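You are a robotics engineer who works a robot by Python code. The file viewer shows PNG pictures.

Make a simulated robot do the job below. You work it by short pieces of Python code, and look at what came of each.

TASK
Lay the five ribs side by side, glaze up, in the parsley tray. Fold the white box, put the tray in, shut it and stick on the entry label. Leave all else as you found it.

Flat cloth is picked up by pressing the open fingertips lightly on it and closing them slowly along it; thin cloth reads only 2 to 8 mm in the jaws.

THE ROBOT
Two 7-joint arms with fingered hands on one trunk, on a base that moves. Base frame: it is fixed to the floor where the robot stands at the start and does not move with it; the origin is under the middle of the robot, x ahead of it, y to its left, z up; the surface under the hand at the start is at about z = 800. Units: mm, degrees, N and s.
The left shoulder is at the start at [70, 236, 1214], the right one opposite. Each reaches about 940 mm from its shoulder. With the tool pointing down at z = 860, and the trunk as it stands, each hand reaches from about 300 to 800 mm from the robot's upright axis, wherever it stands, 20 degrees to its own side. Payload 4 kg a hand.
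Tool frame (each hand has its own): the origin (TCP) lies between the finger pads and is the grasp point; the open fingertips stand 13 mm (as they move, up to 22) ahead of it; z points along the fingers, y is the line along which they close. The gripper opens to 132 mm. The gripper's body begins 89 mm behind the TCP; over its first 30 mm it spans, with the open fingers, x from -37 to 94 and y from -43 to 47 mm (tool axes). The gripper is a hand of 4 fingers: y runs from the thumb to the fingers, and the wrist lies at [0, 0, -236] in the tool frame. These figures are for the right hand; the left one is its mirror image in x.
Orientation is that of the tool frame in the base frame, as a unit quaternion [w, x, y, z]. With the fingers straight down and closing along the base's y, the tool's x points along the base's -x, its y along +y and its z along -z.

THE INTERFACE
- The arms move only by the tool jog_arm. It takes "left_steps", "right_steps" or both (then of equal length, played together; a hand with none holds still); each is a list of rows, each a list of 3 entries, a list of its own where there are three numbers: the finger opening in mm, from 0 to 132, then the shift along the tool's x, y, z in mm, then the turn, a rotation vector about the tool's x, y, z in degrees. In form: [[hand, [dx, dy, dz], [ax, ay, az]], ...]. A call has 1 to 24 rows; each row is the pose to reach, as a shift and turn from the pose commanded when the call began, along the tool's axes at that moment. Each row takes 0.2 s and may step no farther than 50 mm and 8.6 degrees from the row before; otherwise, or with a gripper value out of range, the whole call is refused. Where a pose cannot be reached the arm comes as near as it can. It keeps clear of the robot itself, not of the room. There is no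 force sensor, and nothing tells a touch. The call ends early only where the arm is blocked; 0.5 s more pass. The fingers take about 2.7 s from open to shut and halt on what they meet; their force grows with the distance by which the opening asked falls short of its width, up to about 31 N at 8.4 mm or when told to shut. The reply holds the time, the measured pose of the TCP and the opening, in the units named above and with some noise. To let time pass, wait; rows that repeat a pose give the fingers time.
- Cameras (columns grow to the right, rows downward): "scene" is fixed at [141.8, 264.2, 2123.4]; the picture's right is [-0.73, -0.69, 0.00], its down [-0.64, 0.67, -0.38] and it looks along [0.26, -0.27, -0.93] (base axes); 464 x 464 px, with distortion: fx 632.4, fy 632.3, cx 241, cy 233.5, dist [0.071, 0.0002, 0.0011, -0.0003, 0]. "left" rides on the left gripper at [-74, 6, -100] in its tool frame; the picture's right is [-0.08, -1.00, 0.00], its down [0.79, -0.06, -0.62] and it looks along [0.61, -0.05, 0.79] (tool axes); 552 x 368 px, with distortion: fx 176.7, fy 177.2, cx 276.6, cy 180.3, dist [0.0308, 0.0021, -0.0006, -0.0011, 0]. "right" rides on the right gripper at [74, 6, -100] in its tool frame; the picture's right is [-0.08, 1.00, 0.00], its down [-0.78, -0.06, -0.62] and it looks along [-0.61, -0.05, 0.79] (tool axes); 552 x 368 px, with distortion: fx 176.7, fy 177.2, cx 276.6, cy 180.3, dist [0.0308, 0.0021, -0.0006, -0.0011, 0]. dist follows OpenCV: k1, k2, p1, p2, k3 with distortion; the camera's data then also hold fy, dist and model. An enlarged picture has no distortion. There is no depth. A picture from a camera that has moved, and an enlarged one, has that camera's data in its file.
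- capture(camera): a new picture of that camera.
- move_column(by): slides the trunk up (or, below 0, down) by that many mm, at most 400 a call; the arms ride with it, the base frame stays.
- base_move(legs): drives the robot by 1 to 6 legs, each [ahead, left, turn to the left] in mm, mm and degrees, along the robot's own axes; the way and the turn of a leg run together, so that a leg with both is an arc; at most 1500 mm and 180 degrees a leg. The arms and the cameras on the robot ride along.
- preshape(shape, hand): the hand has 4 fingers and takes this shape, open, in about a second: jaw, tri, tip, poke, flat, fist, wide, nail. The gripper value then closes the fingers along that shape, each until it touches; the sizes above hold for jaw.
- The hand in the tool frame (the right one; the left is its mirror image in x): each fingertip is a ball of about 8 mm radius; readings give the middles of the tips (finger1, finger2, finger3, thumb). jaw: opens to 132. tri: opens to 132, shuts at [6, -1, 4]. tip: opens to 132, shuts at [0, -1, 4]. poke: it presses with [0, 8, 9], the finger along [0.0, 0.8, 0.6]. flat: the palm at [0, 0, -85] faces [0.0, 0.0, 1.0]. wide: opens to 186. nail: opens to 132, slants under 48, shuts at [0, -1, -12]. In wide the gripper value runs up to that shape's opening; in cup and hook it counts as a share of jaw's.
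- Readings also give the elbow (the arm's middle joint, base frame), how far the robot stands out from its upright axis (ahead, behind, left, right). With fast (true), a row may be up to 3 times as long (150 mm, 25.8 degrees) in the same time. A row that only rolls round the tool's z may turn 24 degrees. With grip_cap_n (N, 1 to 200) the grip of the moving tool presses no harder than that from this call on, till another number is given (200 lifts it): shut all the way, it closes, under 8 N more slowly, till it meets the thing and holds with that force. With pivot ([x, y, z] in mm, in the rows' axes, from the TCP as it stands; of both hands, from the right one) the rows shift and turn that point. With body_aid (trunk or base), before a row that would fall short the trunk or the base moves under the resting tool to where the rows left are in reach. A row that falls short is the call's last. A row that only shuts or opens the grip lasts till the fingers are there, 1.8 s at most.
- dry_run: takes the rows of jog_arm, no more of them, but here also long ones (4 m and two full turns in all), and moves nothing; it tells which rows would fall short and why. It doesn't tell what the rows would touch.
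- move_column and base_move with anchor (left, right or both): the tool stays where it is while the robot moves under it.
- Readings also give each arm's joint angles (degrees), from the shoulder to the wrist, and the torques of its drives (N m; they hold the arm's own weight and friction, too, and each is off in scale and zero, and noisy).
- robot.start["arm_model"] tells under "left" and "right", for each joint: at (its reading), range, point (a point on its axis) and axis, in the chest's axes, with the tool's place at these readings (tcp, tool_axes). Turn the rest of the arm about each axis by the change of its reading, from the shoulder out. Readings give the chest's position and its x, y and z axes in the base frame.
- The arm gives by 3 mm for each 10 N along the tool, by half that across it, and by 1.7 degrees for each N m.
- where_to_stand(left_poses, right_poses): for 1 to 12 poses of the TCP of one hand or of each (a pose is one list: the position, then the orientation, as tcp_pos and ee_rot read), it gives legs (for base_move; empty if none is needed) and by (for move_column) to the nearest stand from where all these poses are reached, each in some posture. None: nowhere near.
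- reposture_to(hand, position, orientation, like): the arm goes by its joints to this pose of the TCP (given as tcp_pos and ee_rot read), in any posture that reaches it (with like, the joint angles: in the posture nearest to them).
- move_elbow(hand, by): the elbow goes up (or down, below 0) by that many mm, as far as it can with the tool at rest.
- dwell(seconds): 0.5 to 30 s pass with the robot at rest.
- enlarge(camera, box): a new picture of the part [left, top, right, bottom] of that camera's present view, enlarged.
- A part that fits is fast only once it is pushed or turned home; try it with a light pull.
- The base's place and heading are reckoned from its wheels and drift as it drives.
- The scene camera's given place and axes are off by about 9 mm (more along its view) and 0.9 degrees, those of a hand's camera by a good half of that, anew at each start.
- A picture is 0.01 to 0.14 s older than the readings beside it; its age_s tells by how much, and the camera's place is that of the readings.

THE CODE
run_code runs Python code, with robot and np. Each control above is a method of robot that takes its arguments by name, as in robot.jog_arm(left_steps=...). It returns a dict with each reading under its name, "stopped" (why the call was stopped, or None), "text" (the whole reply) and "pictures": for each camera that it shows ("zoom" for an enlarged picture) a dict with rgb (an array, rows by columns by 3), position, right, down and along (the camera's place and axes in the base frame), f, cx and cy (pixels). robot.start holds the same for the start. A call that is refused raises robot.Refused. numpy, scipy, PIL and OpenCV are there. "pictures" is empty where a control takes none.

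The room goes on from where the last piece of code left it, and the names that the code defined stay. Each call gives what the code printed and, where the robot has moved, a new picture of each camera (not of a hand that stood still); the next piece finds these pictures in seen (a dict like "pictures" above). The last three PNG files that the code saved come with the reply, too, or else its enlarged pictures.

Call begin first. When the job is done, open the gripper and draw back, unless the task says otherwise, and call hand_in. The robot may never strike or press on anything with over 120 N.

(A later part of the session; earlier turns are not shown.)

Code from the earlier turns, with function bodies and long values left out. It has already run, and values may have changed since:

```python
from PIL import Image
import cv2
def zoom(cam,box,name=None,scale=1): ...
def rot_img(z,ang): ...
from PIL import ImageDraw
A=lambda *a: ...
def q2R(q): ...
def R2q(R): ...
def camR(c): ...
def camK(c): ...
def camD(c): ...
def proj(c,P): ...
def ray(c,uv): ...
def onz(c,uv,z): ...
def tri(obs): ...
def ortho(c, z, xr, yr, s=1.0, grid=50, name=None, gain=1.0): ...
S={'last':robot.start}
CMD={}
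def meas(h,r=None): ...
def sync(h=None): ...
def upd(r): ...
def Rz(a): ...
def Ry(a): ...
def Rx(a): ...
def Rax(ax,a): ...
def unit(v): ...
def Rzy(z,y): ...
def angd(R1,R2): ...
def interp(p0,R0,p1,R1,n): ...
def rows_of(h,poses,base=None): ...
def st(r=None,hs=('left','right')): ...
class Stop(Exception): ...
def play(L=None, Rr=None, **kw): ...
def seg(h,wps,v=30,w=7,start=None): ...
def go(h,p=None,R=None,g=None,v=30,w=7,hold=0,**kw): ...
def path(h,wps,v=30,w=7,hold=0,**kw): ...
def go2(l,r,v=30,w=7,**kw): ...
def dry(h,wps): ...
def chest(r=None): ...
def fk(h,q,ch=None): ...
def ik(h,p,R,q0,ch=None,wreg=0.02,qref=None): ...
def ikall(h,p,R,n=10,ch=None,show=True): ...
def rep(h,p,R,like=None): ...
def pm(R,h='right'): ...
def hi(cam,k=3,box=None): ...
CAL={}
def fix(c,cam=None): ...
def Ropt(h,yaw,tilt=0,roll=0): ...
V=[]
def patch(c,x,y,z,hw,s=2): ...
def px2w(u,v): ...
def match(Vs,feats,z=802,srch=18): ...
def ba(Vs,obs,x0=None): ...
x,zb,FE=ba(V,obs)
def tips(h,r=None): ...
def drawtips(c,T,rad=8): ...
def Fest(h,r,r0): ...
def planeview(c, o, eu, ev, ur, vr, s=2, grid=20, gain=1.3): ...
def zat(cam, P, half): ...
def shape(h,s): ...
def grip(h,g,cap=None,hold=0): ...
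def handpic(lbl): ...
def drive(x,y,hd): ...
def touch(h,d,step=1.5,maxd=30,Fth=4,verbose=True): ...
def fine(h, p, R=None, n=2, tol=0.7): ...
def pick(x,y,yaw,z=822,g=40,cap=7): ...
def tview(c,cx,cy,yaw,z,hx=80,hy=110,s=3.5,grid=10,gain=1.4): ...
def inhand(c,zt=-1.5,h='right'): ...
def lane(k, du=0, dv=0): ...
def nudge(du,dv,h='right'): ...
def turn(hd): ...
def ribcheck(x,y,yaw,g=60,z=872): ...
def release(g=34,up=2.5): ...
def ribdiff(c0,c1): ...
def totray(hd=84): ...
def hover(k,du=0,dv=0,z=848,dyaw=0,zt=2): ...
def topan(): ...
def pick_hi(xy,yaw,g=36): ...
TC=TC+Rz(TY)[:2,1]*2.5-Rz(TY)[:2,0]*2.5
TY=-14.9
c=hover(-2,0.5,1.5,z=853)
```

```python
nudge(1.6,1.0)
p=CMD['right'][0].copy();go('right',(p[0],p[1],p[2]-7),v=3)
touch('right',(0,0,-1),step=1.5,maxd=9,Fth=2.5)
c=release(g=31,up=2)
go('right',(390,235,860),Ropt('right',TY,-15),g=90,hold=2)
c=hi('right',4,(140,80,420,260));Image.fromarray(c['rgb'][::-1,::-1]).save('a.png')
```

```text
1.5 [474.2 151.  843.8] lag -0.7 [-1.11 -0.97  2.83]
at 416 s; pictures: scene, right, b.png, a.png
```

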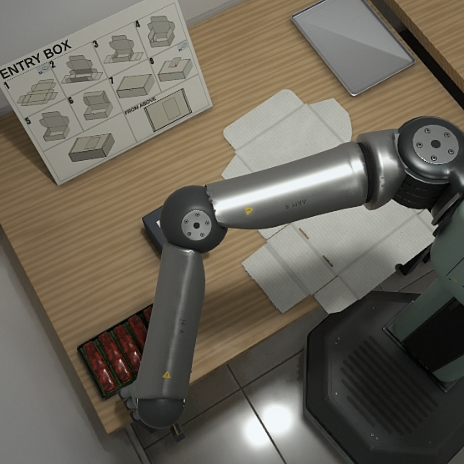

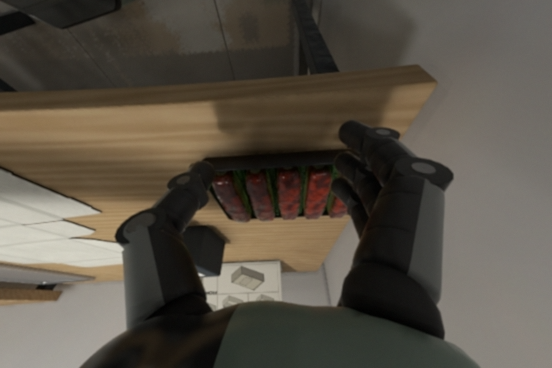

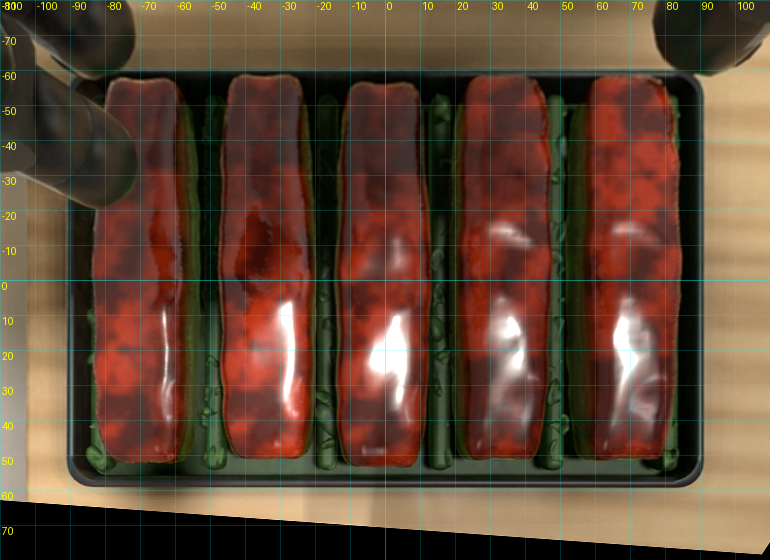

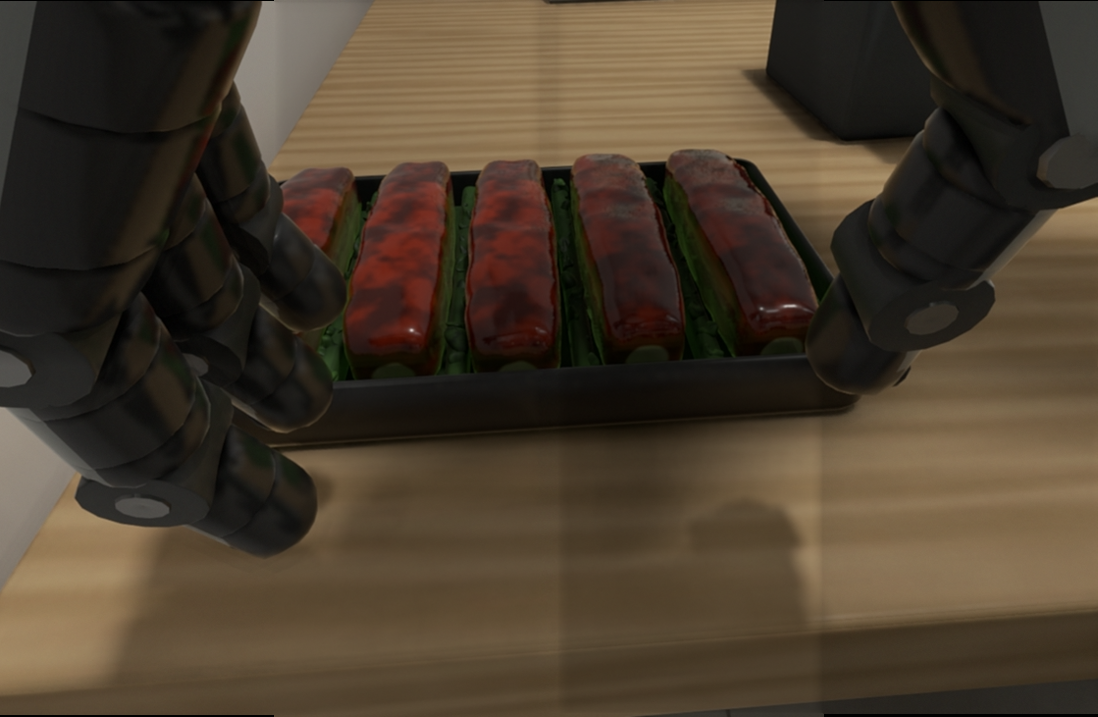

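```python
topan()
go2((None,None),(CMD['right'][0]+A(-60,-100,30),Ropt('right',-20,0),132))
turn(-8.3);drive(-130,-265,-8.3)
r=upd(robot.move_column(by=1400-S['last']['chest position'][2]));sync();st()
sl=FE[:8].reshape(4,2,2).mean(1);BC0=sl.mean(0);d=(sl[0]+sl[1]-sl[2]-sl[3])/2;BY0=np.degrees(np.arctan2(-d[0],d[1]));print(BC0,BY0,np.linalg.norm(d))
c=fix(V[8])
planeview(c,(*BC0,802.7),-Rz(BY0)[:,1],-Rz(BY0)[:,0],(-290,290),(-380,170),s=2.4,grid=20,gain=1.2).save('a.png')
```

```text
base [5.0, -299.7, 16.0] None
base [6.1, -299.9, -8.8] None
base [-133.0, -263.8, -8.1]
l: p=[ 269.9  -11.  1173. ] err=[0. 0. 0.] aerr=0.0 z=[-0.  0. -1.] y=[-0.14 -0.99 -0.  ] open=132.0 q=[ 134.   67. -122.  139.  -84.   18.   69.] elb=[ 142.  248. 1501.]
r: p=[ 238.5 -666.  1091.9] err=[0. 0. 0.] aerr=0.0 z=[ 0.  0. -1.] y=[0.7  0.72 0.  ] open=132.3 q=[ 118.   66. -123.  123.  -78.    5.   90.] elb=[  13. -830. 1463.]
t 427.6 base [-132.9, -263.9, -8.1] chest z 1400.9 stopped None
[ 338.94 -336.85] -7.6944644616259135 230.13932125005604
at 428 s; pictures: scene, right, left, a.png
```

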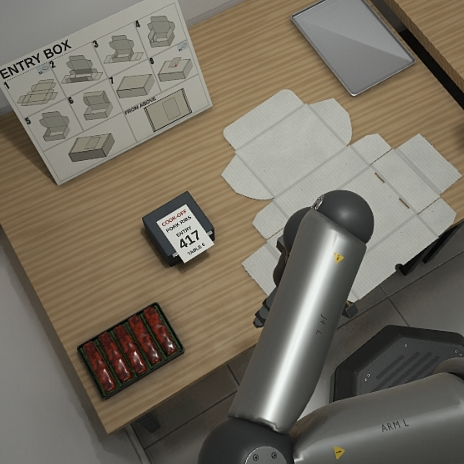

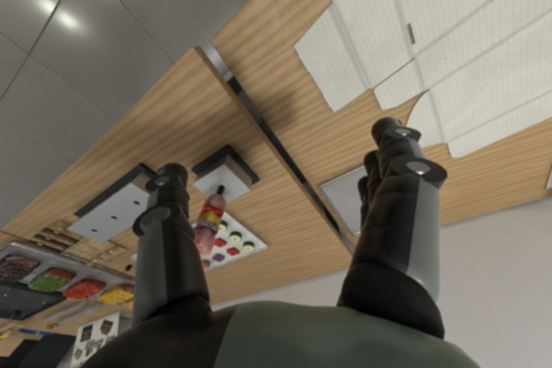

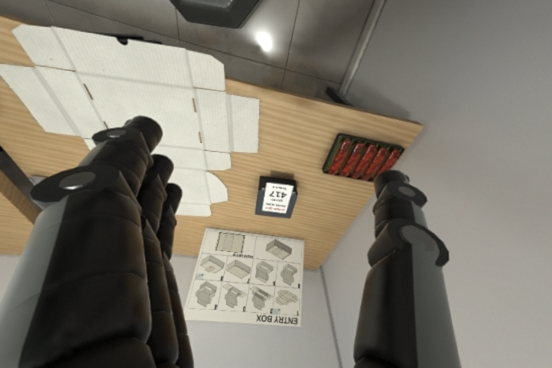

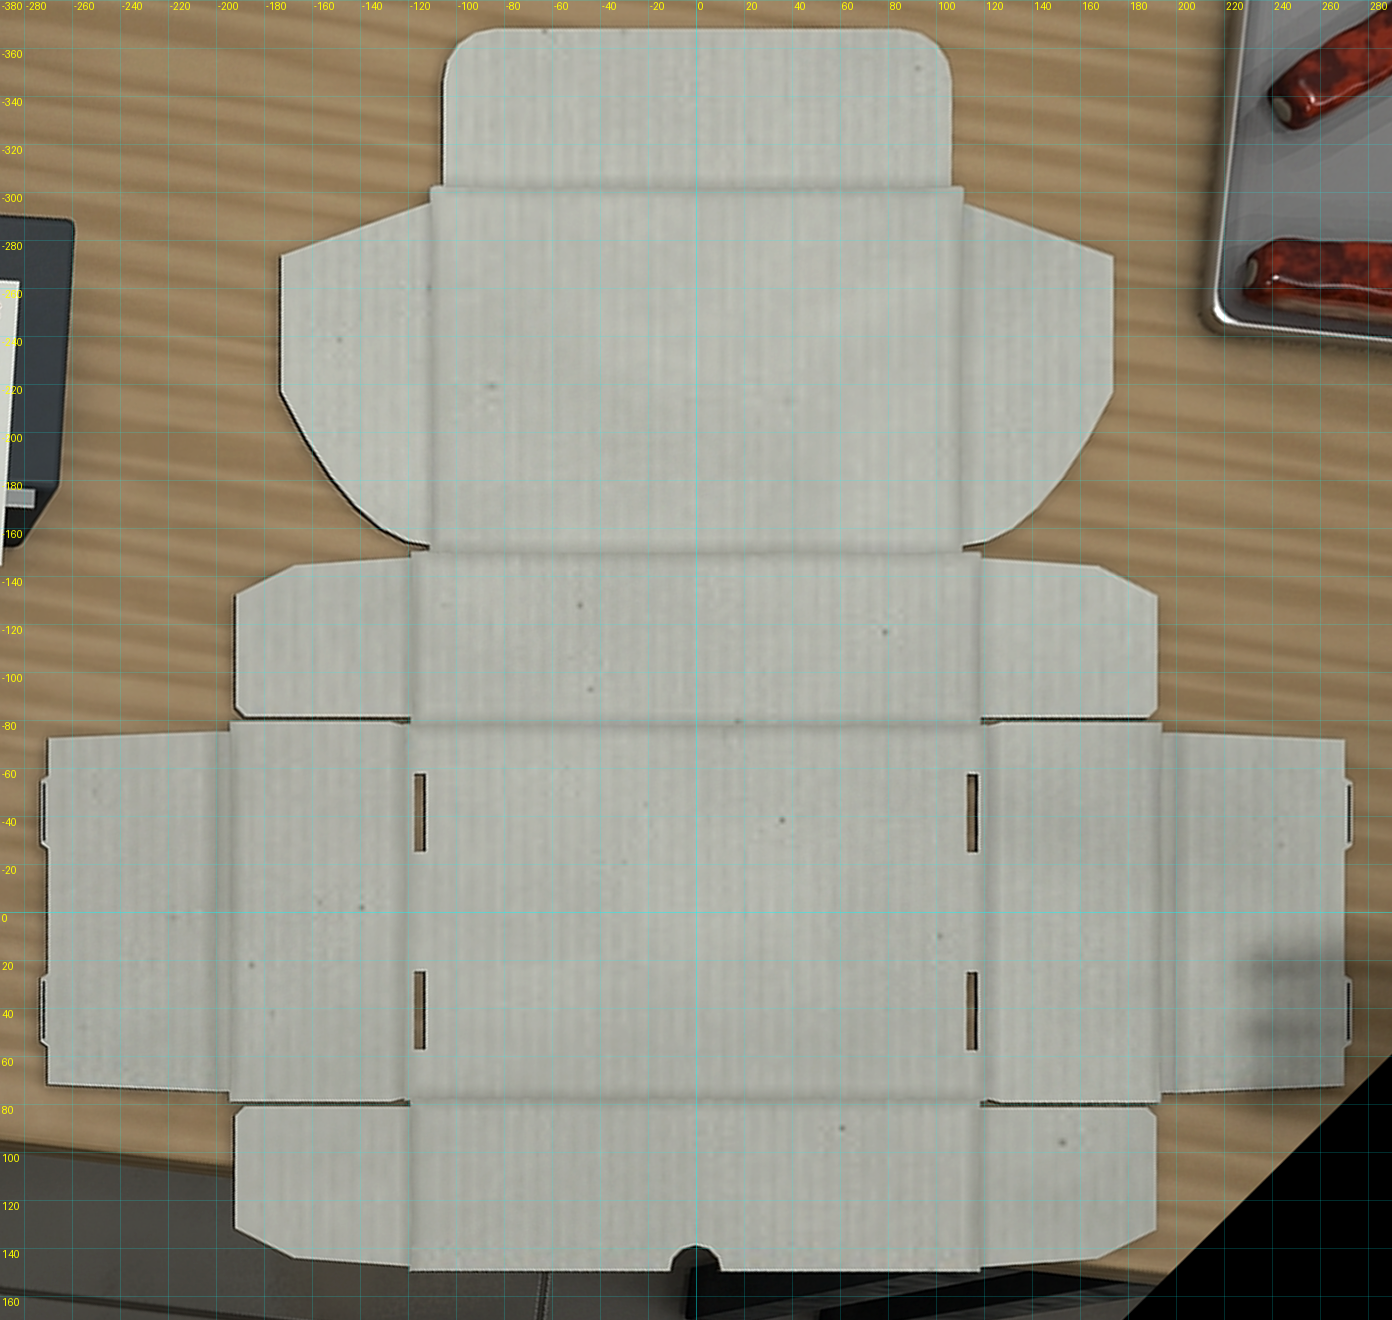

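```python
ZT=800.6; ZH=801.7   # table, hinge mid-plane
BOX=dict(c=A(*BC0,ZH),yaw=BY0)
ANG=dict(fw=0,bw=0,lid=0,tuck=0,wL=0,wR=0,eFL=0,eFR=0,eBL=0,eBR=0,sL=0,sR=0,tL=0,tR=0,iL=0,iR=0)
def mir(P): return [(x,-y) for x,y in P]
def mx(P): return [(-x,y) for x,y in P]
earB=[(81,118.5),(81,188),(85,192),(132,192),(144,167),(147,118.5)]
wing=[(152.5,110.5),(154,120),(160,132),(169,143),(182,153.5),(198,164),(217,173.5),(273.5,173.5),(295,110.5)]
sideo=[(-79,121.5),(-79,193.5),(79,193.5),(79,121.5)]
strip=[(-75,193.5),(-75,200.5),(75,200.5),(75,193.5)]
inner=[(-75,200.5),(-72,270),(-56,270),(-54,273),(-29,273),(-27,270),(27,270),(29,273),(54,273),(56,270),(72,270),(75,200.5)]
# name: parent, hinge point, outward direction, outline
PAN={'base':(None,None,None,[(-78.5,-121.5),(-78.5,121.5),(78.5,121.5),(78.5,-121.5)]),
 'fw':('base',(-78.5,0),(-1,0),[(-78.5,-118.5),(-149.5,-118.5),(-149.5,118.5),(-78.5,118.5)]),
 'bw':('base',(78.5,0),(1,0),[(78.5,-118.5),(150,-118.5),(150,118.5),(78.5,118.5)]),
 'lid':('bw',(150,0),(1,0),[(150,-110.5),(302,-110.5),(302,110.5),(150,110.5)]),
 'tuck':('lid',(302,0),(1,0),[(302,-106),(348,-106),(361,-99),(367.5,-85),(367.5,85),(361,99),(348,106),(302,106)]),
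 'wL':('lid',(0,110.5),(0,1),wing),'wR':('lid',(0,-110.5),(0,-1),mir(wing)),
 'eBL':('bw',(0,118.5),(0,1),earB),'eBR':('bw',(0,-118.5),(0,-1),mir(earB)),
 'eFL':('fw',(0,118.5),(0,1),mx(earB)),'eFR':('fw',(0,-118.5),(0,-1),mir(mx(earB))),
 'sL':('base',(0,121.5),(0,1),sideo),'sR':('base',(0,-121.5),(0,-1),mir(sideo)),
 'tL':('sL',(0,193.5),(0,1),strip),'tR':('sR',(0,-193.5),(0,-1),mir(strip)),
 'iL':('tL',(0,200.5),(0,1),inner),'iR':('tR',(0,-200.5),(0,-1),mir(inner))}
def BR(): return BOX.get('R',None) if BOX.get('R',None) is not None else Rz(BOX['yaw'])
def ptf(n,ang=None):
    ang={**ANG,**(ang or {})}
    par,hp,od,_=PAN[n]
    if par is None: return BR(),BOX['c']
    Rp,tp=ptf(par,ang);hp=A(*hp,0);Rh=Rax(np.cross(A(*od,0),[0,0,1]),ang[n])
    return Rp@Rh,tp+Rp@(hp-Rh@hp)
def pp(n,x,y,z=0,ang=None):
    R,t=ptf(n,ang);return R@A(x,y,z)+t
def W(x,y,z): return BOX['c']*A(1,1,0)+Rz(BOX['yaw'])@A(x,y,0)+A(0,0,ZT+z)   # box axes, z over the table
def Wd(*d): return Rz(BOX['yaw'])@A(*d)
def Bx(p): return (A(p)-BOX['c']*A(1,1,0)-A(0,0,ZT))@Rz(BOX['yaw'])
def overlay(c,ang=None,names=None,gain=1.2,col=(255,0,0)):
    I=Image.fromarray(np.clip(np.asarray(c['rgb'])*gain,0,255).astype(np.uint8));D=ImageDraw.Draw(I,'RGBA')
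    for n in (names or PAN):
        P=np.array([pp(n,x,y,0,ang) for x,y in PAN[n][3]]);P=np.vstack([P,P[:1]])
        Q=np.vstack([np.linspace(a,b,6) for a,b in zip(P[:-1],P[1:])]);uv=proj(c,Q)
        for a,b in zip(uv[:-1],uv[1:]):
            if np.isfinite(a).all() and np.isfinite(b).all() and np.abs(a).max()<5000 and np.abs(b).max()<5000: D.line([tuple(a),tuple(b)],fill=col+(170,),width=1)
    return I
REF=fix(dict(V[8]))
def reg(c,idx=None,srch=30,z=802.7):
    src=[];dst=[]
    for j,(x,y) in enumerate(FE):
        if idx is not None and j not in idx: continue
        T=patch(REF,x,y,z,9);I=patch(c,x,y,z,9+srch)
        if (I==0).mean()>0.3: continue
        m=cv2.matchTemplate(I,T,cv2.TM_CCOEFF_NORMED);_,mxx,_,(u,v)=cv2.minMaxLoc(m)
        if mxx<0.75: continue
        src.append((x,y));dst.append((x-(v/2-srch),y-(u/2-srch)))
    src=A(src);dst=A(dst)
    M,inl=cv2.estimateAffinePartial2D(src,dst,ransacReprojThreshold=2.0);inl=inl.ravel()>0
    a=np.degrees(np.arctan2(M[1,0],M[0,0]));s=np.hypot(M[0,0],M[1,0])
    t=dst[inl].mean(0)-Rz(a)[:2,:2]@src[inl].mean(0)
    cen=Rz(a)[:2,:2]@BC0+t
    print('n',inl.sum(),'of',len(src),'scale',round(s,4),'centre',cen,'yaw',round(BY0+a,2));return cen,BY0+a
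go2(((330,-130,1000),Ropt('left',-50,10)),((290,-540,1000),Ropt('right',30,10)));upd(robot.dwell(seconds=0.5));st()
cl=hi('left',3,(60,0,490,260));cr=hi('right',3,(60,0,490,260))
ra=reg(cl);rb=reg(cr)
```

```text
l: p=[ 328.7 -129.6 1001.2] err=[-1.3  0.4  1.2] aerr=0.3 z=[-0.11  0.13 -0.99] y=[-0.77 -0.64 -0.  ] open=132.0 q=[ 105.   29. -128.  112.  -65.    7.   36.] elb=[ 298.   61. 1466.]
r: p=[ 289.6 -540.6  999.8] err=[-0.4 -0.6 -0.2] aerr=0.3 z=[-0.15 -0.09 -0.98] y=[-0.5   0.87 -0.  ] open=132.3 q=[ 103.   31. -126.  107.  -68.    8.   34.] elb=[ 184. -707. 1452.]
t 430.9 base [-132.9, -263.9, -8.1] chest z 1398.9 stopped None
n 18 of 19 scale 1.0101 centre [ 336.31 -341.3 ] yaw -8.45
n 18 of 20 scale 0.994 centre [ 335.75 -342.68] yaw -8.23
at 431 s; pictures: scene, right, left, 798_zoom.png, 799_zoom.png, 800_zoom.png
```

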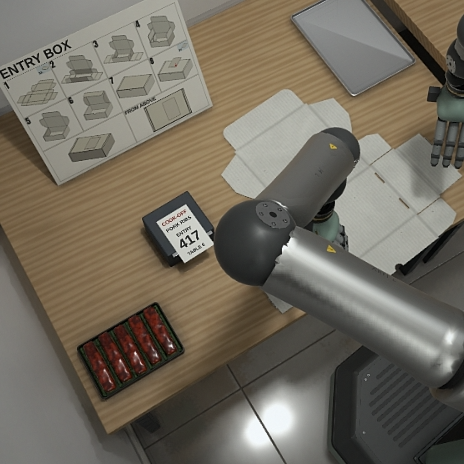

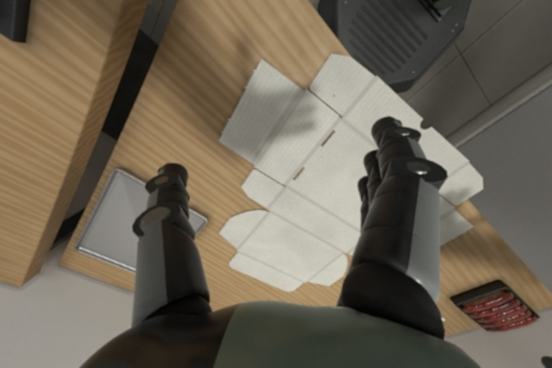

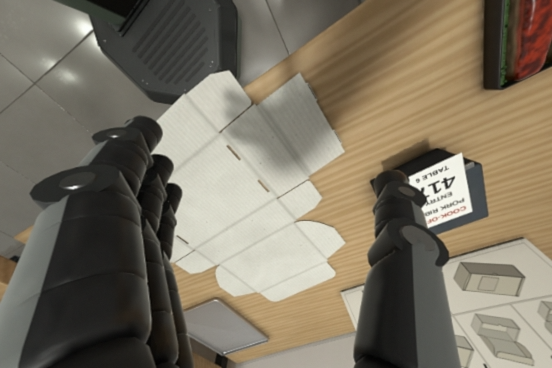

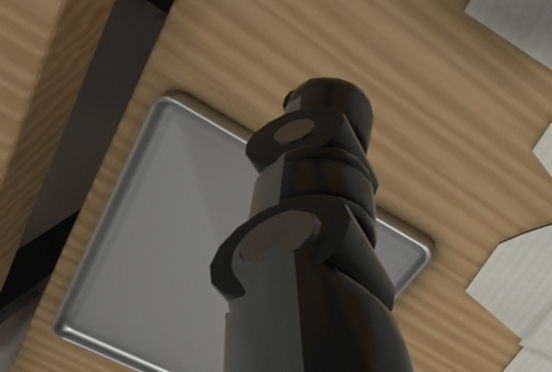

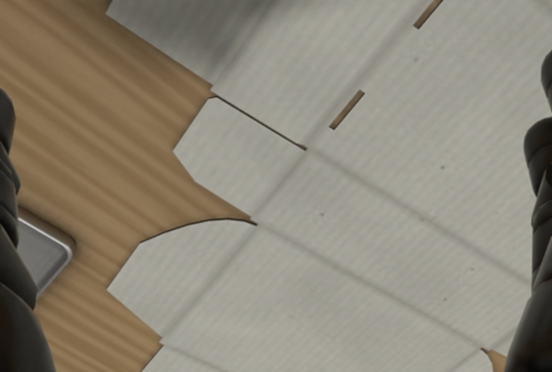

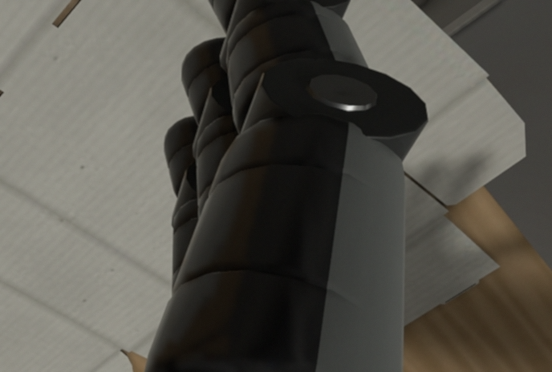

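```python
CAL['right'][2]-=2.2;CAL['left'][2]+=1.5
FR=dict(a=0.,t=np.zeros(3))
_fix0=fix
def fix(c,cam=None):
    c=_fix0(c,cam)
    if c['cam']=='scene':
        R=Rz(FR['a']);c['position']=R@c['position']+FR['t']
        for k in ('right','down','along'): c[k]=R@c[k]
    return c
def setframe(cen,yaw,cen0=None,yaw0=None):
    cen0=BC0 if cen0 is None else cen0;yaw0=BY0 if yaw0 is None else yaw0
    FR['a']=yaw-yaw0;FR['t']=A(*cen,0)-Rz(FR['a'])@A(*cen0,0)
setframe((336.0,-342.0),-8.34);BOX['c']=A(336.0,-342.0,ZH);BOX['yaw']=-8.34
# right hand upright with its x axis toward the left camera
go2((W(0,170,190),Ropt('left',-98.3,-25)),(W(0,-110,190),Ropt('right',-98.3,0)))
st()
p,R=meas('right');cl=robot.capture(camera='left')['pictures']['left'];print((cl['position']-p)@R)
```

```text
l: p=[ 360.5 -173.1  992.2] err=[-0.16  0.7   1.6 ] aerr=0.1 z=[-0.06 -0.42 -0.91] y=[-0.99  0.14  0.  ] open=132.0 q=[  98.   51. -124.  111.  -41.    8.  -31.] elb=[ 246.  172. 1415.]
r: p=[ 318.1 -452.4  990.5] err=[-1.94 -1.56 -0.1 ] aerr=0.3 z=[-0. -0. -1.] y=[ 0.99 -0.14 -0.  ] open=132.3 q=[  91.   29. -108.  106.  -73.   -4.  167.] elb=[ 198. -693. 1395.]
t 435.7 base [-132.9, -263.9, -8.1] chest z 1396.5 stopped None
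[389.77  -3.35 -62.39]
at 436 s; pictures: scene, right, left
```

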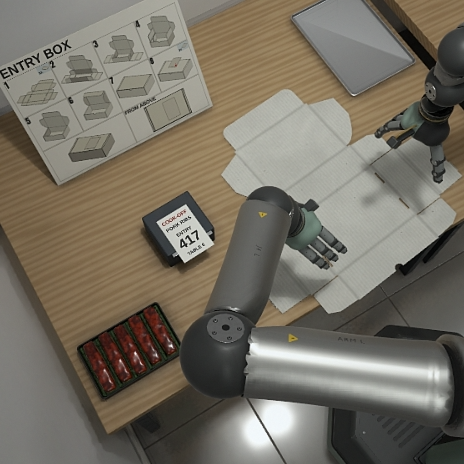

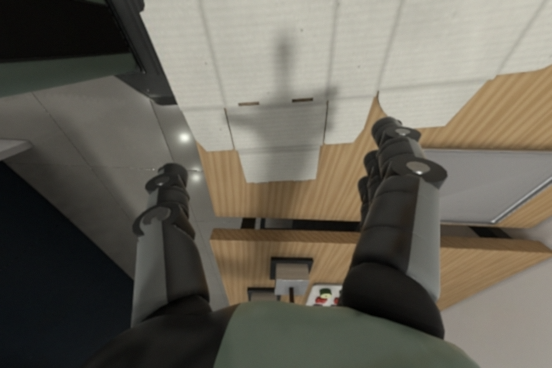

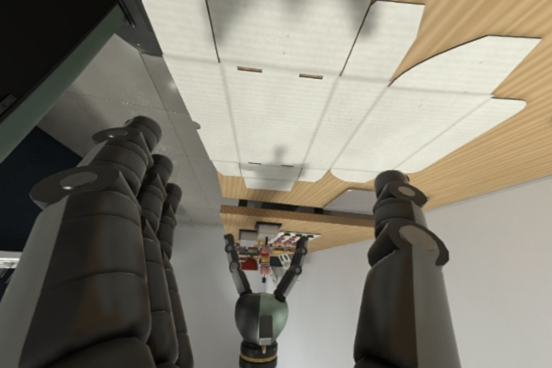

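```python
go('left',W(0,25,135),hold=2)
def handpic2(lbl,ur=(-70,70),vr=(-70,30),s=4.5,half=62,cz=-20):
    p,R=meas('right');c=zat('left',p+R[:,2]*cz,half)
    I=planeview(c,p,R[:,1],R[:,2],ur,vr,s=s,grid=10,gain=1.6);ImageDraw.Draw(I).text((40,14),lbl,fill=(255,0,0))
    print(lbl,S['last']['right_opening'],A(S['last']['right_fingertips']).ravel())
    return np.array(I)
ims=[]
shape('right','poke');robot.dwell(seconds=1.5);ims.append(handpic2('poke'))
shape('right','jaw');robot.dwell(seconds=1.5)
shape('right','flat');robot.dwell(seconds=2);ims.append(handpic2('flat'))
shape('right','jaw');robot.dwell(seconds=1.5)
shape('right','nail');grip('right',40,cap=20,hold=3);ims.append(handpic2('nail40'))
shape('right','jaw');grip('right',16,hold=3);ims.append(handpic2('jaw16'))
Image.fromarray(np.vstack([np.hstack(ims[:2]),np.hstack(ims[2:])])).save('a.png')
```

```text
poke 0.2 [ 23.    9.7 -30.5   0.1  11.9 -30.  -23.3   7.8 -30.3   0.3   4.9   3. ]
flat 0.0 [ 23.2  15.2  14.8  -0.6  31.2  16.6 -23.3  15.4  14.7   0.9  19.3   2.2]
nail40 39.6 [ 22.5 102.8 -12.    0.4  28.5 -11.5 -23.6 100.3 -10.9  -0.2 -29.5 -11.5]
jaw16 18.2 [ 23.4  16.2   5.5   0.2  15.3   5.2 -23.   15.6   4.8  -0.1 -17.8   3. ]
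at 458 s; pictures: scene, right, left, a.png
```

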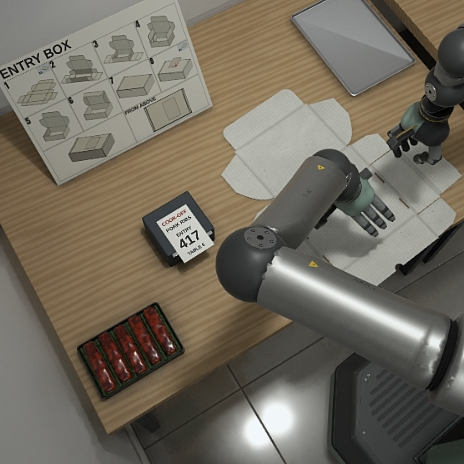

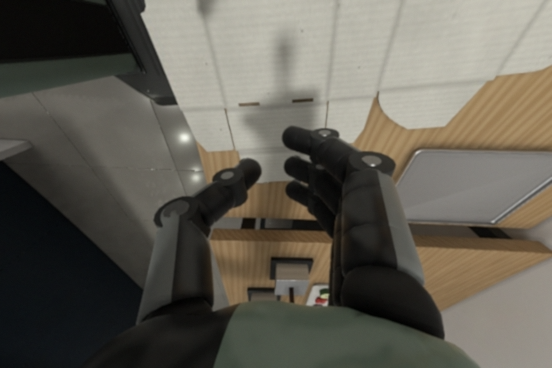

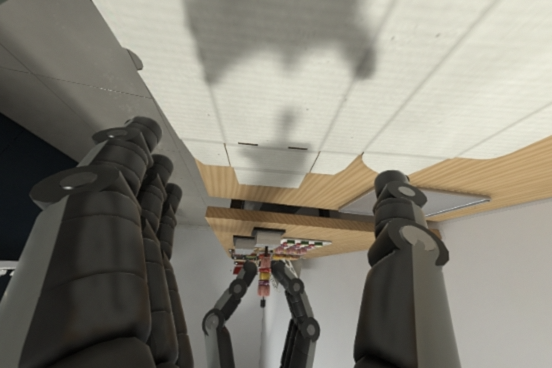

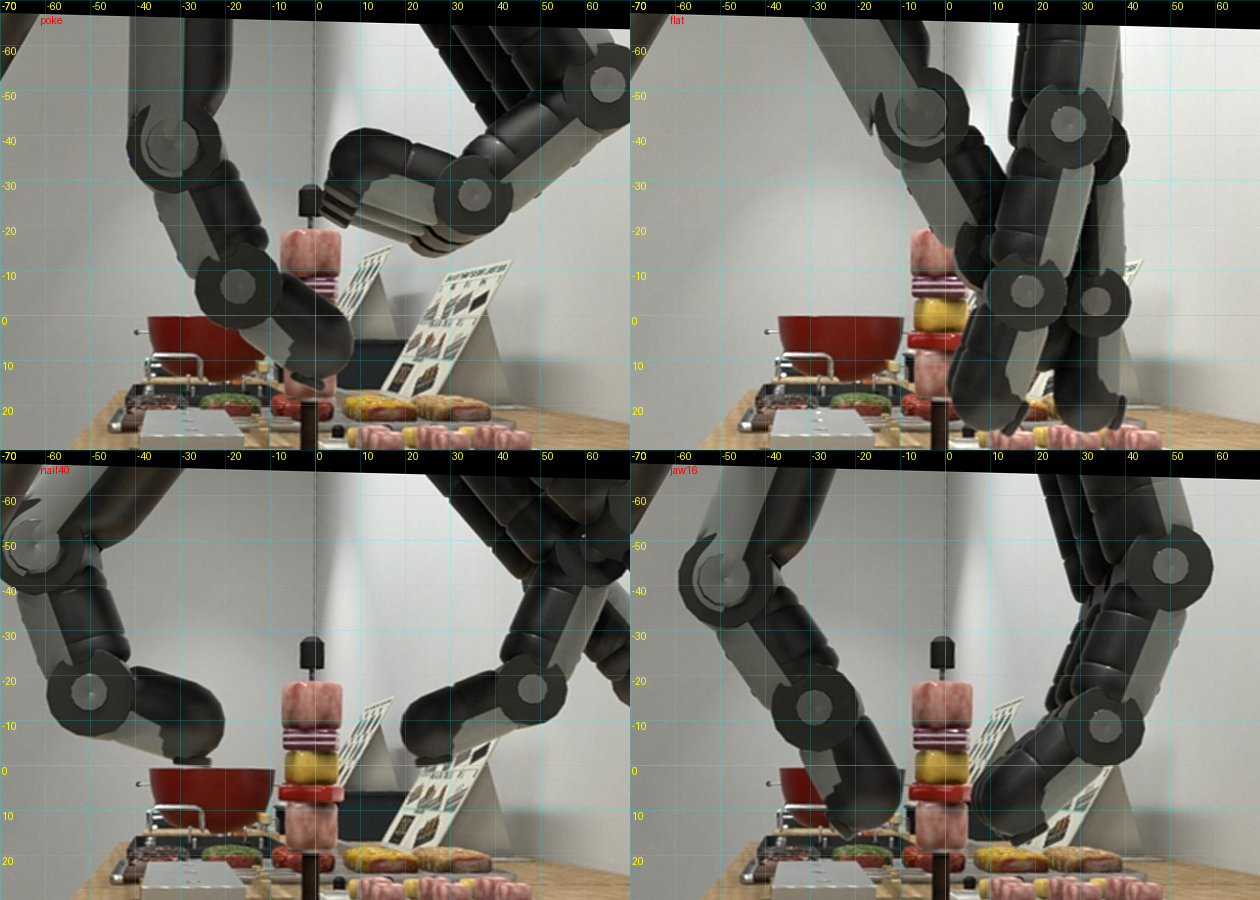

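```python
JT={'g':[0,16,30,70,132],
 'fP':[(34,-40.6),(46,-42),(49.6,-44),(58.4,-48),(59.6,-49.4)],'fD':[(24,-9),(33,-10),(39.6,-11),(55.5,-14),(71.4,-17)],'fT':[(8,5),(16,5),(23,5),(43,5),(74,5)],
 'tP':[(-37,-39),(-47,-42),(-50,-43),(-58.6,-47),(-55.7,-46)],'tD':[(-16,-15),(-28,-14),(-31.6,-14),(-47,-16),(-69,-15)],'tT':[(-9,3),(-17,3),(-24,4),(-44,4),(-75,4)]}
def hand_local(h,sh,g=0):
    if sh=='jaw' or sh=='tip':
        J={k:A(np.interp(g,JT['g'],[v[0] for v in JT[k]]),np.interp(g,JT['g'],[v[1] for v in JT[k]])) for k in JT if k!='g'}
    elif sh=='poke': J=dict(fP=(59,-49),fD=(32,-25),fT=(9,-30),tP=(-29,-39),tD=(-14,-9),tT=(4,4))
    elif sh=='flat': J=dict(fP=(30,-41),fD=(25,-6),fT=(22,16),tP=(-4,-46),tD=(11,-16),tT=(19,2))
    elif sh=='nail': J=dict(fP=(60,-50),fD=(g/2+29,-18),fT=(g/2+8,-11),tP=(-60,-48),tD=(-g/2-29,-17),tT=(-g/2-9,-11.5))
    elif sh=='wide': J=dict(fP=(66,-55),fD=(88,-30),fT=(101,-13),tP=(-66,-55),tD=(-90,-32),tT=(-101,-13))
    S_=[]
    def cap(a,b,r0,r1,lab):
        n=max(2,int(np.linalg.norm(A(a)-A(b))/6)+1)
        for t in np.linspace(0,1,n): S_.append((*(A(a)+(A(b)-A(a))*t),r0+(r1-r0)*t,lab))
    for x in (-23,0,23):
        j=J
        if sh in('tip','nail') and x!=0: j=dict(fP=(65,-52),fD=(86,-28),fT=(101,-11))
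        cap((x,30,-89),(x,*j['fP']),10,9.5,1);cap((x,*j['fP']),(x,*j['fD']),9,8.5,1);cap((x,*j['fD']),(x,*j['fT']),8.5,8,0)
    cap((0,-26,-88),(0,*J['tP']),11,10.5,3);cap((0,*J['tP']),(0,*J['tD']),10,9.5,3);cap((0,*J['tD']),(0,*J['tT']),9,8.3,2)
    for x in (-12,12):
        for y in (-17,21): cap((x,y,-112),(x,y,-122),26,26,4)
    cap((0,0,-150),(0,0,-200),36,38,5);S_.append((0,0,-236,52,5))
    sx=1 if h=='right' else -1
    cap((sx*35,6,-140),(sx*78,6,-118),10,12,6);cap((sx*78,6,-118),(sx*78,6,-106),15,15,6)
    return A(S_)
LAB=['ftip','finger','ttip','thumb','palm','wrist','cam']
def hand_world(h,p,R,sh,g=0):
    L=hand_local(h,sh,g).copy();L[:,:3]=L[:,:3]@R.T+A(p);return L
def dpoly(P,poly):
    poly=A(poly);a=poly;b=np.roll(poly,-1,0);d=b-a
    t=np.clip(((P[:,None,:2]-a)*d).sum(2)/(d*d).sum(1),0,1);e=np.linalg.norm(P[:,None,:2]-a-t[...,None]*d,axis=2).min(1)
    x,y=P[:,0:1],P[:,1:2]
    with np.errstate(divide='ignore',invalid='ignore'):
        ins=(((a[:,1]>y)!=(b[:,1]>y))&(x<d[:,0]*(y-a[:,1])/d[:,1]+a[:,0])).sum(1)%2==1
    return np.hypot(np.where(ins,0,e),P[:,2])
def clear(H,ang=None,thr=12,other=None):
    out=[]
    for n in PAN:
        R,t=ptf(n,ang);d=dpoly((H[:,:3]-t)@R,PAN[n][3])-H[:,3]-1
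        for l in np.unique(H[:,4]):
            m=d[H[:,4]==l].min()
            if m<thr: out.append(f'{n}/{LAB[int(l)]}:{m:.0f}')
    # table (front edge through (397,365) and (118,-692))
    s=(H[:,0]-118)*0.967-(H[:,1]+692)*0.255
    d=np.hypot(np.minimum(s,0),np.maximum(H[:,2]-ZT,0))-H[:,3]
    if d.min()<thr: out.append(f'table/{LAB[int(H[d.argmin(),4])]}:{d.min():.0f}')
    d=np.hypot(np.hypot(H[:,0]-268,H[:,1]+862),np.maximum(H[:,2]-1110,0))-25-H[:,3]
    if d.min()<60: out.append(f'SKEWER:{d.min():.0f}')
    s=(H[:,0]-655)*0.255+(H[:,1]+856)*0.967
    d=np.hypot(np.maximum(s,0),np.maximum(H[:,2]-858,0))-H[:,3]
    if d.min()<25: out.append(f'TABLE2:{d.min():.0f}')
    q=(H[:,:3]-A(605,-35,835))@Rz(-13);d=np.linalg.norm(np.maximum(np.abs(q)-A(72,60,42),0),axis=1)-H[:,3]
    if d.min()<25: out.append(f'DISP:{d.min():.0f}')
    if other is not None:
        D=np.linalg.norm(H[:,None,:3]-other[None,:,:3],axis=2)-H[:,3:4]-other[:,3];i,j=np.unravel_index(D.argmin(),D.shape)
        out.append(f'hands {LAB[int(H[i,4])]}-{LAB[int(other[j,4])]}:{D.min():.0f}')
    return ' '.join(out)
def Rdir(az,tilt,side=0):
    # tool y points toward azimuth az (box axes) and the tool z is tilted toward it by tilt
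    a=np.radians(az);t=np.radians(tilt);d=A(np.cos(a),np.sin(a),0)
    return Rz(BOX['yaw'])@Rzy(d*np.sin(t)-A(0,0,np.cos(t)),d*np.cos(t)+A(0,0,np.sin(t)))@Ry(side)
PK=A(0,4,4)
def tcp_for(tip,R,loc=PK): return A(tip)-R@A(loc)
Rh=Rdir(135,0);ph=W(20,-60,2+13);Hh=hand_world('right',ph,Rh,'jaw',40)
print('hold',clear(Hh,dict(fw=125)))
Rp=Rdir(-40,30)
for a in (0,20,45,70,90,110,125):
    tip=pp('fw',-138,75,-9.5,dict(fw=a));print(a,Bx(tip),clear(hand_world('left',tcp_for(tip,Rp),Rp,'poke'),dict(fw=a),other=Hh))
ikall('left',tcp_for(pp('fw',-138,75,-9.5),Rp),Rp);ikall('left',tcp_for(tip,Rp),Rp);ikall('right',ph,Rh)
```

```text
hold base/ftip:-0 base/ttip:1 fw/finger:-6 table/ftip:2
0 [-138.    75.    -8.4] fw/ttip:-2 fw/thumb:-1 hands finger-finger:114
20 [-137.66   75.     12.52] fw/ftip:10 fw/ttip:0 fw/thumb:4 hands finger-finger:116
45 [-127.29   75.     36.46] fw/ftip:9 fw/ttip:0 fw/thumb:9 hands finger-finger:116
70 [-107.78   75.     53.76] fw/ftip:9 fw/ttip:0 hands finger-palm:106
90 [-88.   75.   60.6] fw/ftip:12 fw/ttip:0 hands finger-palm:93
110 [-67.08  75.    60.26] fw/ttip:0 hands finger-palm:78
125 [-52.15  75.    55.29] fw/ttip:0 hands finger-palm:68
left [-29.  13. -20. 114. -14. -52.  -2.] margin 30 elbow [-157.   45. 1078.]
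left [  1.  43. -63. 114.  -4. -49.  38.] margin 30 elbow [  24.  168. 1116.]
left [-13.  12. -15. 115. -42. -63.  24.] margin 29 elbow [ -67.   31. 1051.]
left [ -2.  29. -33. 115. -41. -57.  46.] margin 29 elbow [   9.  109. 1078.]
left [ 15.  41. -56. 115. -36. -51.  63.] margin 29 elbow [  91.  152. 1126.]
right [  69.   15. -108.   76.  -63.  -14.   16.] margin 21 elbow [ 210. -613. 1260.]
right [ 11.  -5. -15.  83. -25. -95. -94.] margin 18 elbow [   2. -483. 1056.]
right [ 61.  17. -94.  74. -70. -23.   9.] margin 14 elbow [ 190. -619. 1225.]
right [ 19. -11. -29.  68.  84. -90. 172.] margin 0 elbow [  51. -447. 1080.]
at 458 s; pictures: none, as the robot has not moved
```

```python
go('left',W(-60,170,200))
shape('left','poke')
Rp=Rdir(-40,30)
print(dry('left',[(tcp_for(W(-185,100,100),Rp),Rp),(tcp_for(W(-185,100,-9),Rp),Rp),(tcp_for(W(-138,75,-9),Rp),Rp)])[:200])
go('left',tcp_for(W(-185,110,90),Rp),Rp)
Rh=Rdir(180,0)
go('right',W(40,-55,80),Rh,g=34);go('right',W(40,-55,20),v=10,hold=1)
print(touch('right',(0,0,-1),step=1.5,maxd=14,Fth=7,verbose=False));st()
```

```text
every row is in reach
left fingertips at the last pose, as now bent (base frame): [[185.0, -254.0, 827.0], [203.0, -240.0, 825.0], [219.0, -223.0, 827.0], [210.0, -248.0, 792.0]]
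[ 365.6 -403.   816.2]
l: p=[ 165.  -202.2  894.1] err=[-0.28  0.05  2.04] aerr=0.2 z=[ 0.33 -0.38 -0.86] y=[ 0.58 -0.65  0.5 ] open=0.0 q=[  51.   55. -124.  135.   14.  -57.   59.] elb=[ 167.  206. 1246.]
r: p=[ 365.6 -403.   816.2] err=[-2.   -0.78  4.6 ] aerr=0.1 z=[ 0.  0. -1.] y=[-0.99  0.15  0.  ] open=34.3 q=[  78.    8. -125.   73.  -52.   -2.  -22.] elb=[ 230. -584. 1306.]
t 477.5 base [-132.9, -263.9, -8.2] chest z 1396.4 stopped None
at 477 s; pictures: scene, right, left
```

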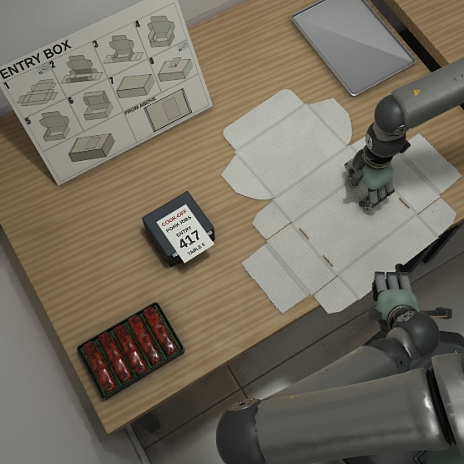

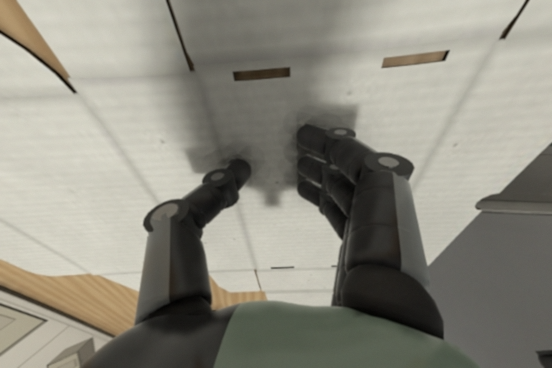

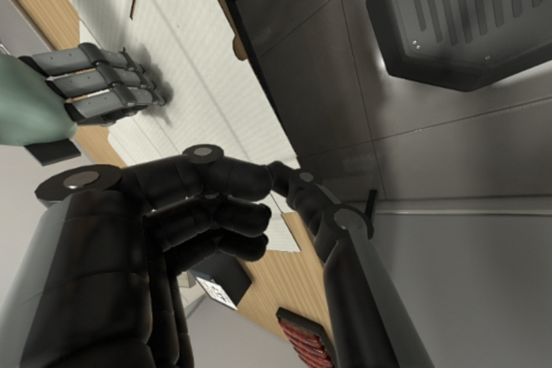

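```python
def tipgo(h,tip,R=None,loc=PK,**kw):
    R=CMD[h][1] if R is None else R
    return go(h,tcp_for(tip,R,loc),R,**kw)
def tipnow(h,i=3): return tips(h)[i]
def arc(h,n,x,y,a0,a1,R=None,loc=PK,off=-9.5,step=5,ang=None,hold=0):
    R=CMD[h][1] if R is None else R
    N=int(np.ceil(abs(a1-a0)/step))
    wps=[(tcp_for(pp(n,x,y,off,{**(ang or {}),n:a}),R(a) if callable(R) else R,loc),R(a) if callable(R) else R) for a in np.linspace(a0,a1,N+1)[1:]]
    return path(h,wps,hold=hold)
def show(cam,P,half,name=None,ang=None,names=None,scale=2,flip=True):
    c=zat(cam,P,half);c2=dict(c)
    if scale!=1:
        c2['rgb']=np.array(Image.fromarray(c['rgb']).resize((c['rgb'].shape[1]*scale,c['rgb'].shape[0]*scale),Image.BICUBIC));c2['f']=c['f']*scale;c2['cx']=(c['cx']+.5)*scale-.5;c2['cy']=(c['cy']+.5)*scale-.5
    I=overlay(c2,ang,names) if names!=[] else Image.fromarray(c2['rgb'])
    if name:I.save(name)
    return c2
tipgo('left',W(-180,105,-14),v=20);tipgo('left',W(-140,75,-14),v=8,hold=2);r0=S['last'];print(Bx(tipnow('left')))
for a0,a1 in ((0,15),(15,30),(30,45)):
    r=arc('left','fw',-138,75,a0,a1,hold=1);print(a1,Bx(tipnow('left')),Fest('left',r,r0),Fest('right',r,r0))
c=show('scene',W(-40,0,30),230,'a.png',dict(fw=45))
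```

```text
[-142.46   76.52  -14.3 ]
15 [-140.6    77.98    6.32] [-0.49 -0.47 -4.8 ] [-0.84 -0.26  0.9 ]
30 [-137.44   77.84   21.62] [-1.43  1.41 -4.14] [-0.01 -0.89  0.02]
45 [-129.7    75.59   36.54] [-4.11  5.1  -2.05] [ 2.8  -2.22  1.35]
at 486 s; pictures: scene, left, a.png
```

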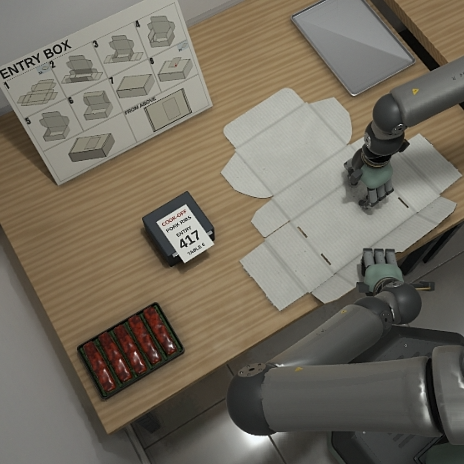

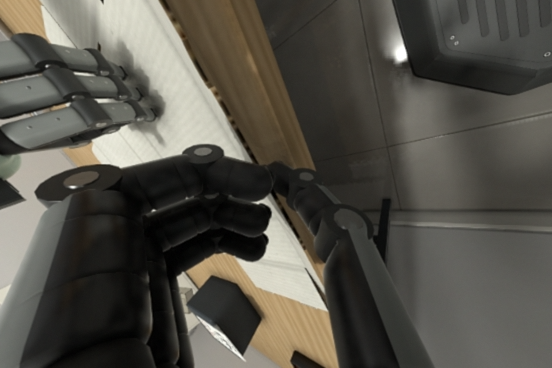

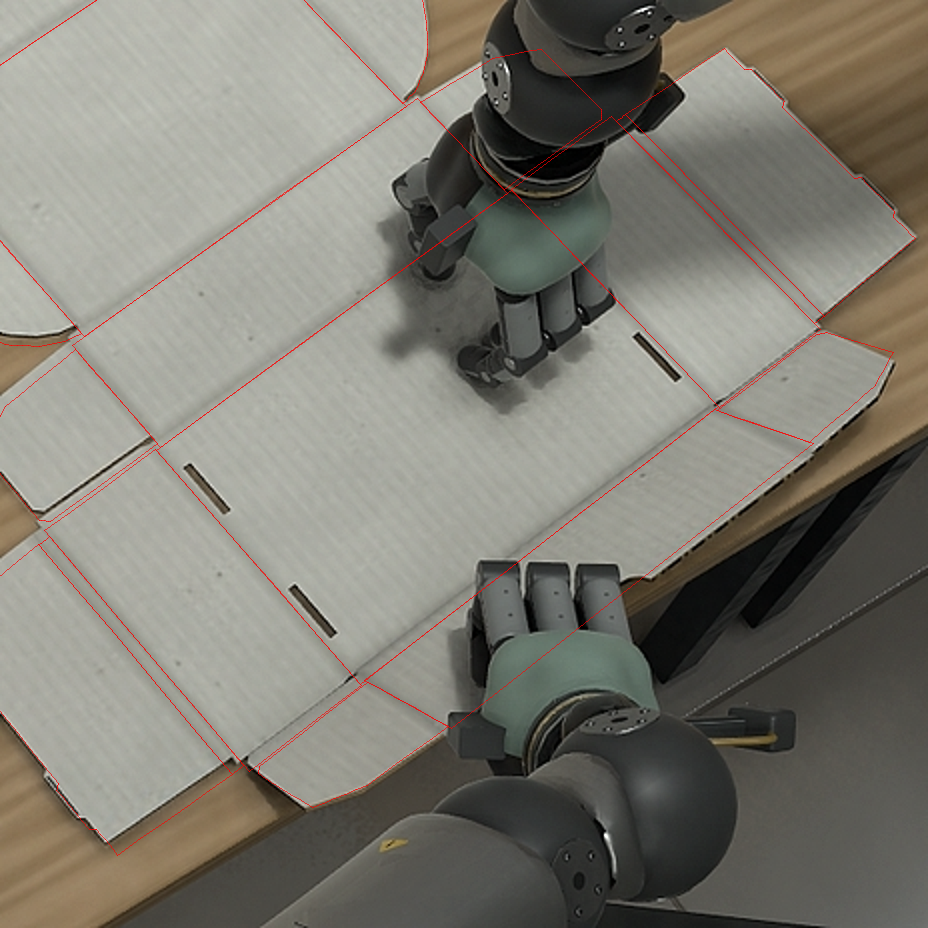

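```python
for a0,a1 in ((45,60),(60,75),(75,92)):
    r=arc('left','fw',-138,75,a0,a1,hold=1);print(a1,Bx(tipnow('left')),Fest('left',r,r0),Fest('right',r,r0))
c=show('scene',W(-40,0,30),230,'a.png',dict(fw=92))
for a0,a1 in ((92,82),(82,72),(72,62),(62,50),(50,35)):
    r=arc('left','fw',-138,75,a0,a1,hold=1);print(a1,Bx(tipnow('left')),Fest('left',r,r0),Fest('right',r,r0))
c=show('scene',W(-40,0,30),230,'b.png',dict(fw=60))
```

```text
60 [-119.83   77.13   46.74] [-4.59  2.76 -4.7 ] [ 3.95 -1.48 -0.12]
75 [-107.19   75.94   58.54] [-6.05  4.01 -3.21] [ 6.28  0.55 -4.05]
92 [-90.27  77.01  62.84] [-7.43  5.14 -1.19] [ 7.07  0.58 -4.52]
82 [-98.9   76.65  61.74] [-4.77  2.12 -1.21] [ 5.37  0.45 -3.48]
72 [-108.61   77.35   57.24] [-4.5   2.82 -0.14] [ 4.94  0.78 -3.53]
62 [-117.79   77.57   48.58] [-2.86  0.49 -1.04] [ 1.23  0.92 -0.84]
50 [-125.79   77.61   39.28] [-1.36  0.78 -0.69] [ 0.72  1.8  -1.32]
35 [-135.21   78.45   28.08] [-2.28  2.65  3.19] [ 0.05  1.46 -0.02]
at 495 s; pictures: scene, left, a.png, b.png
```

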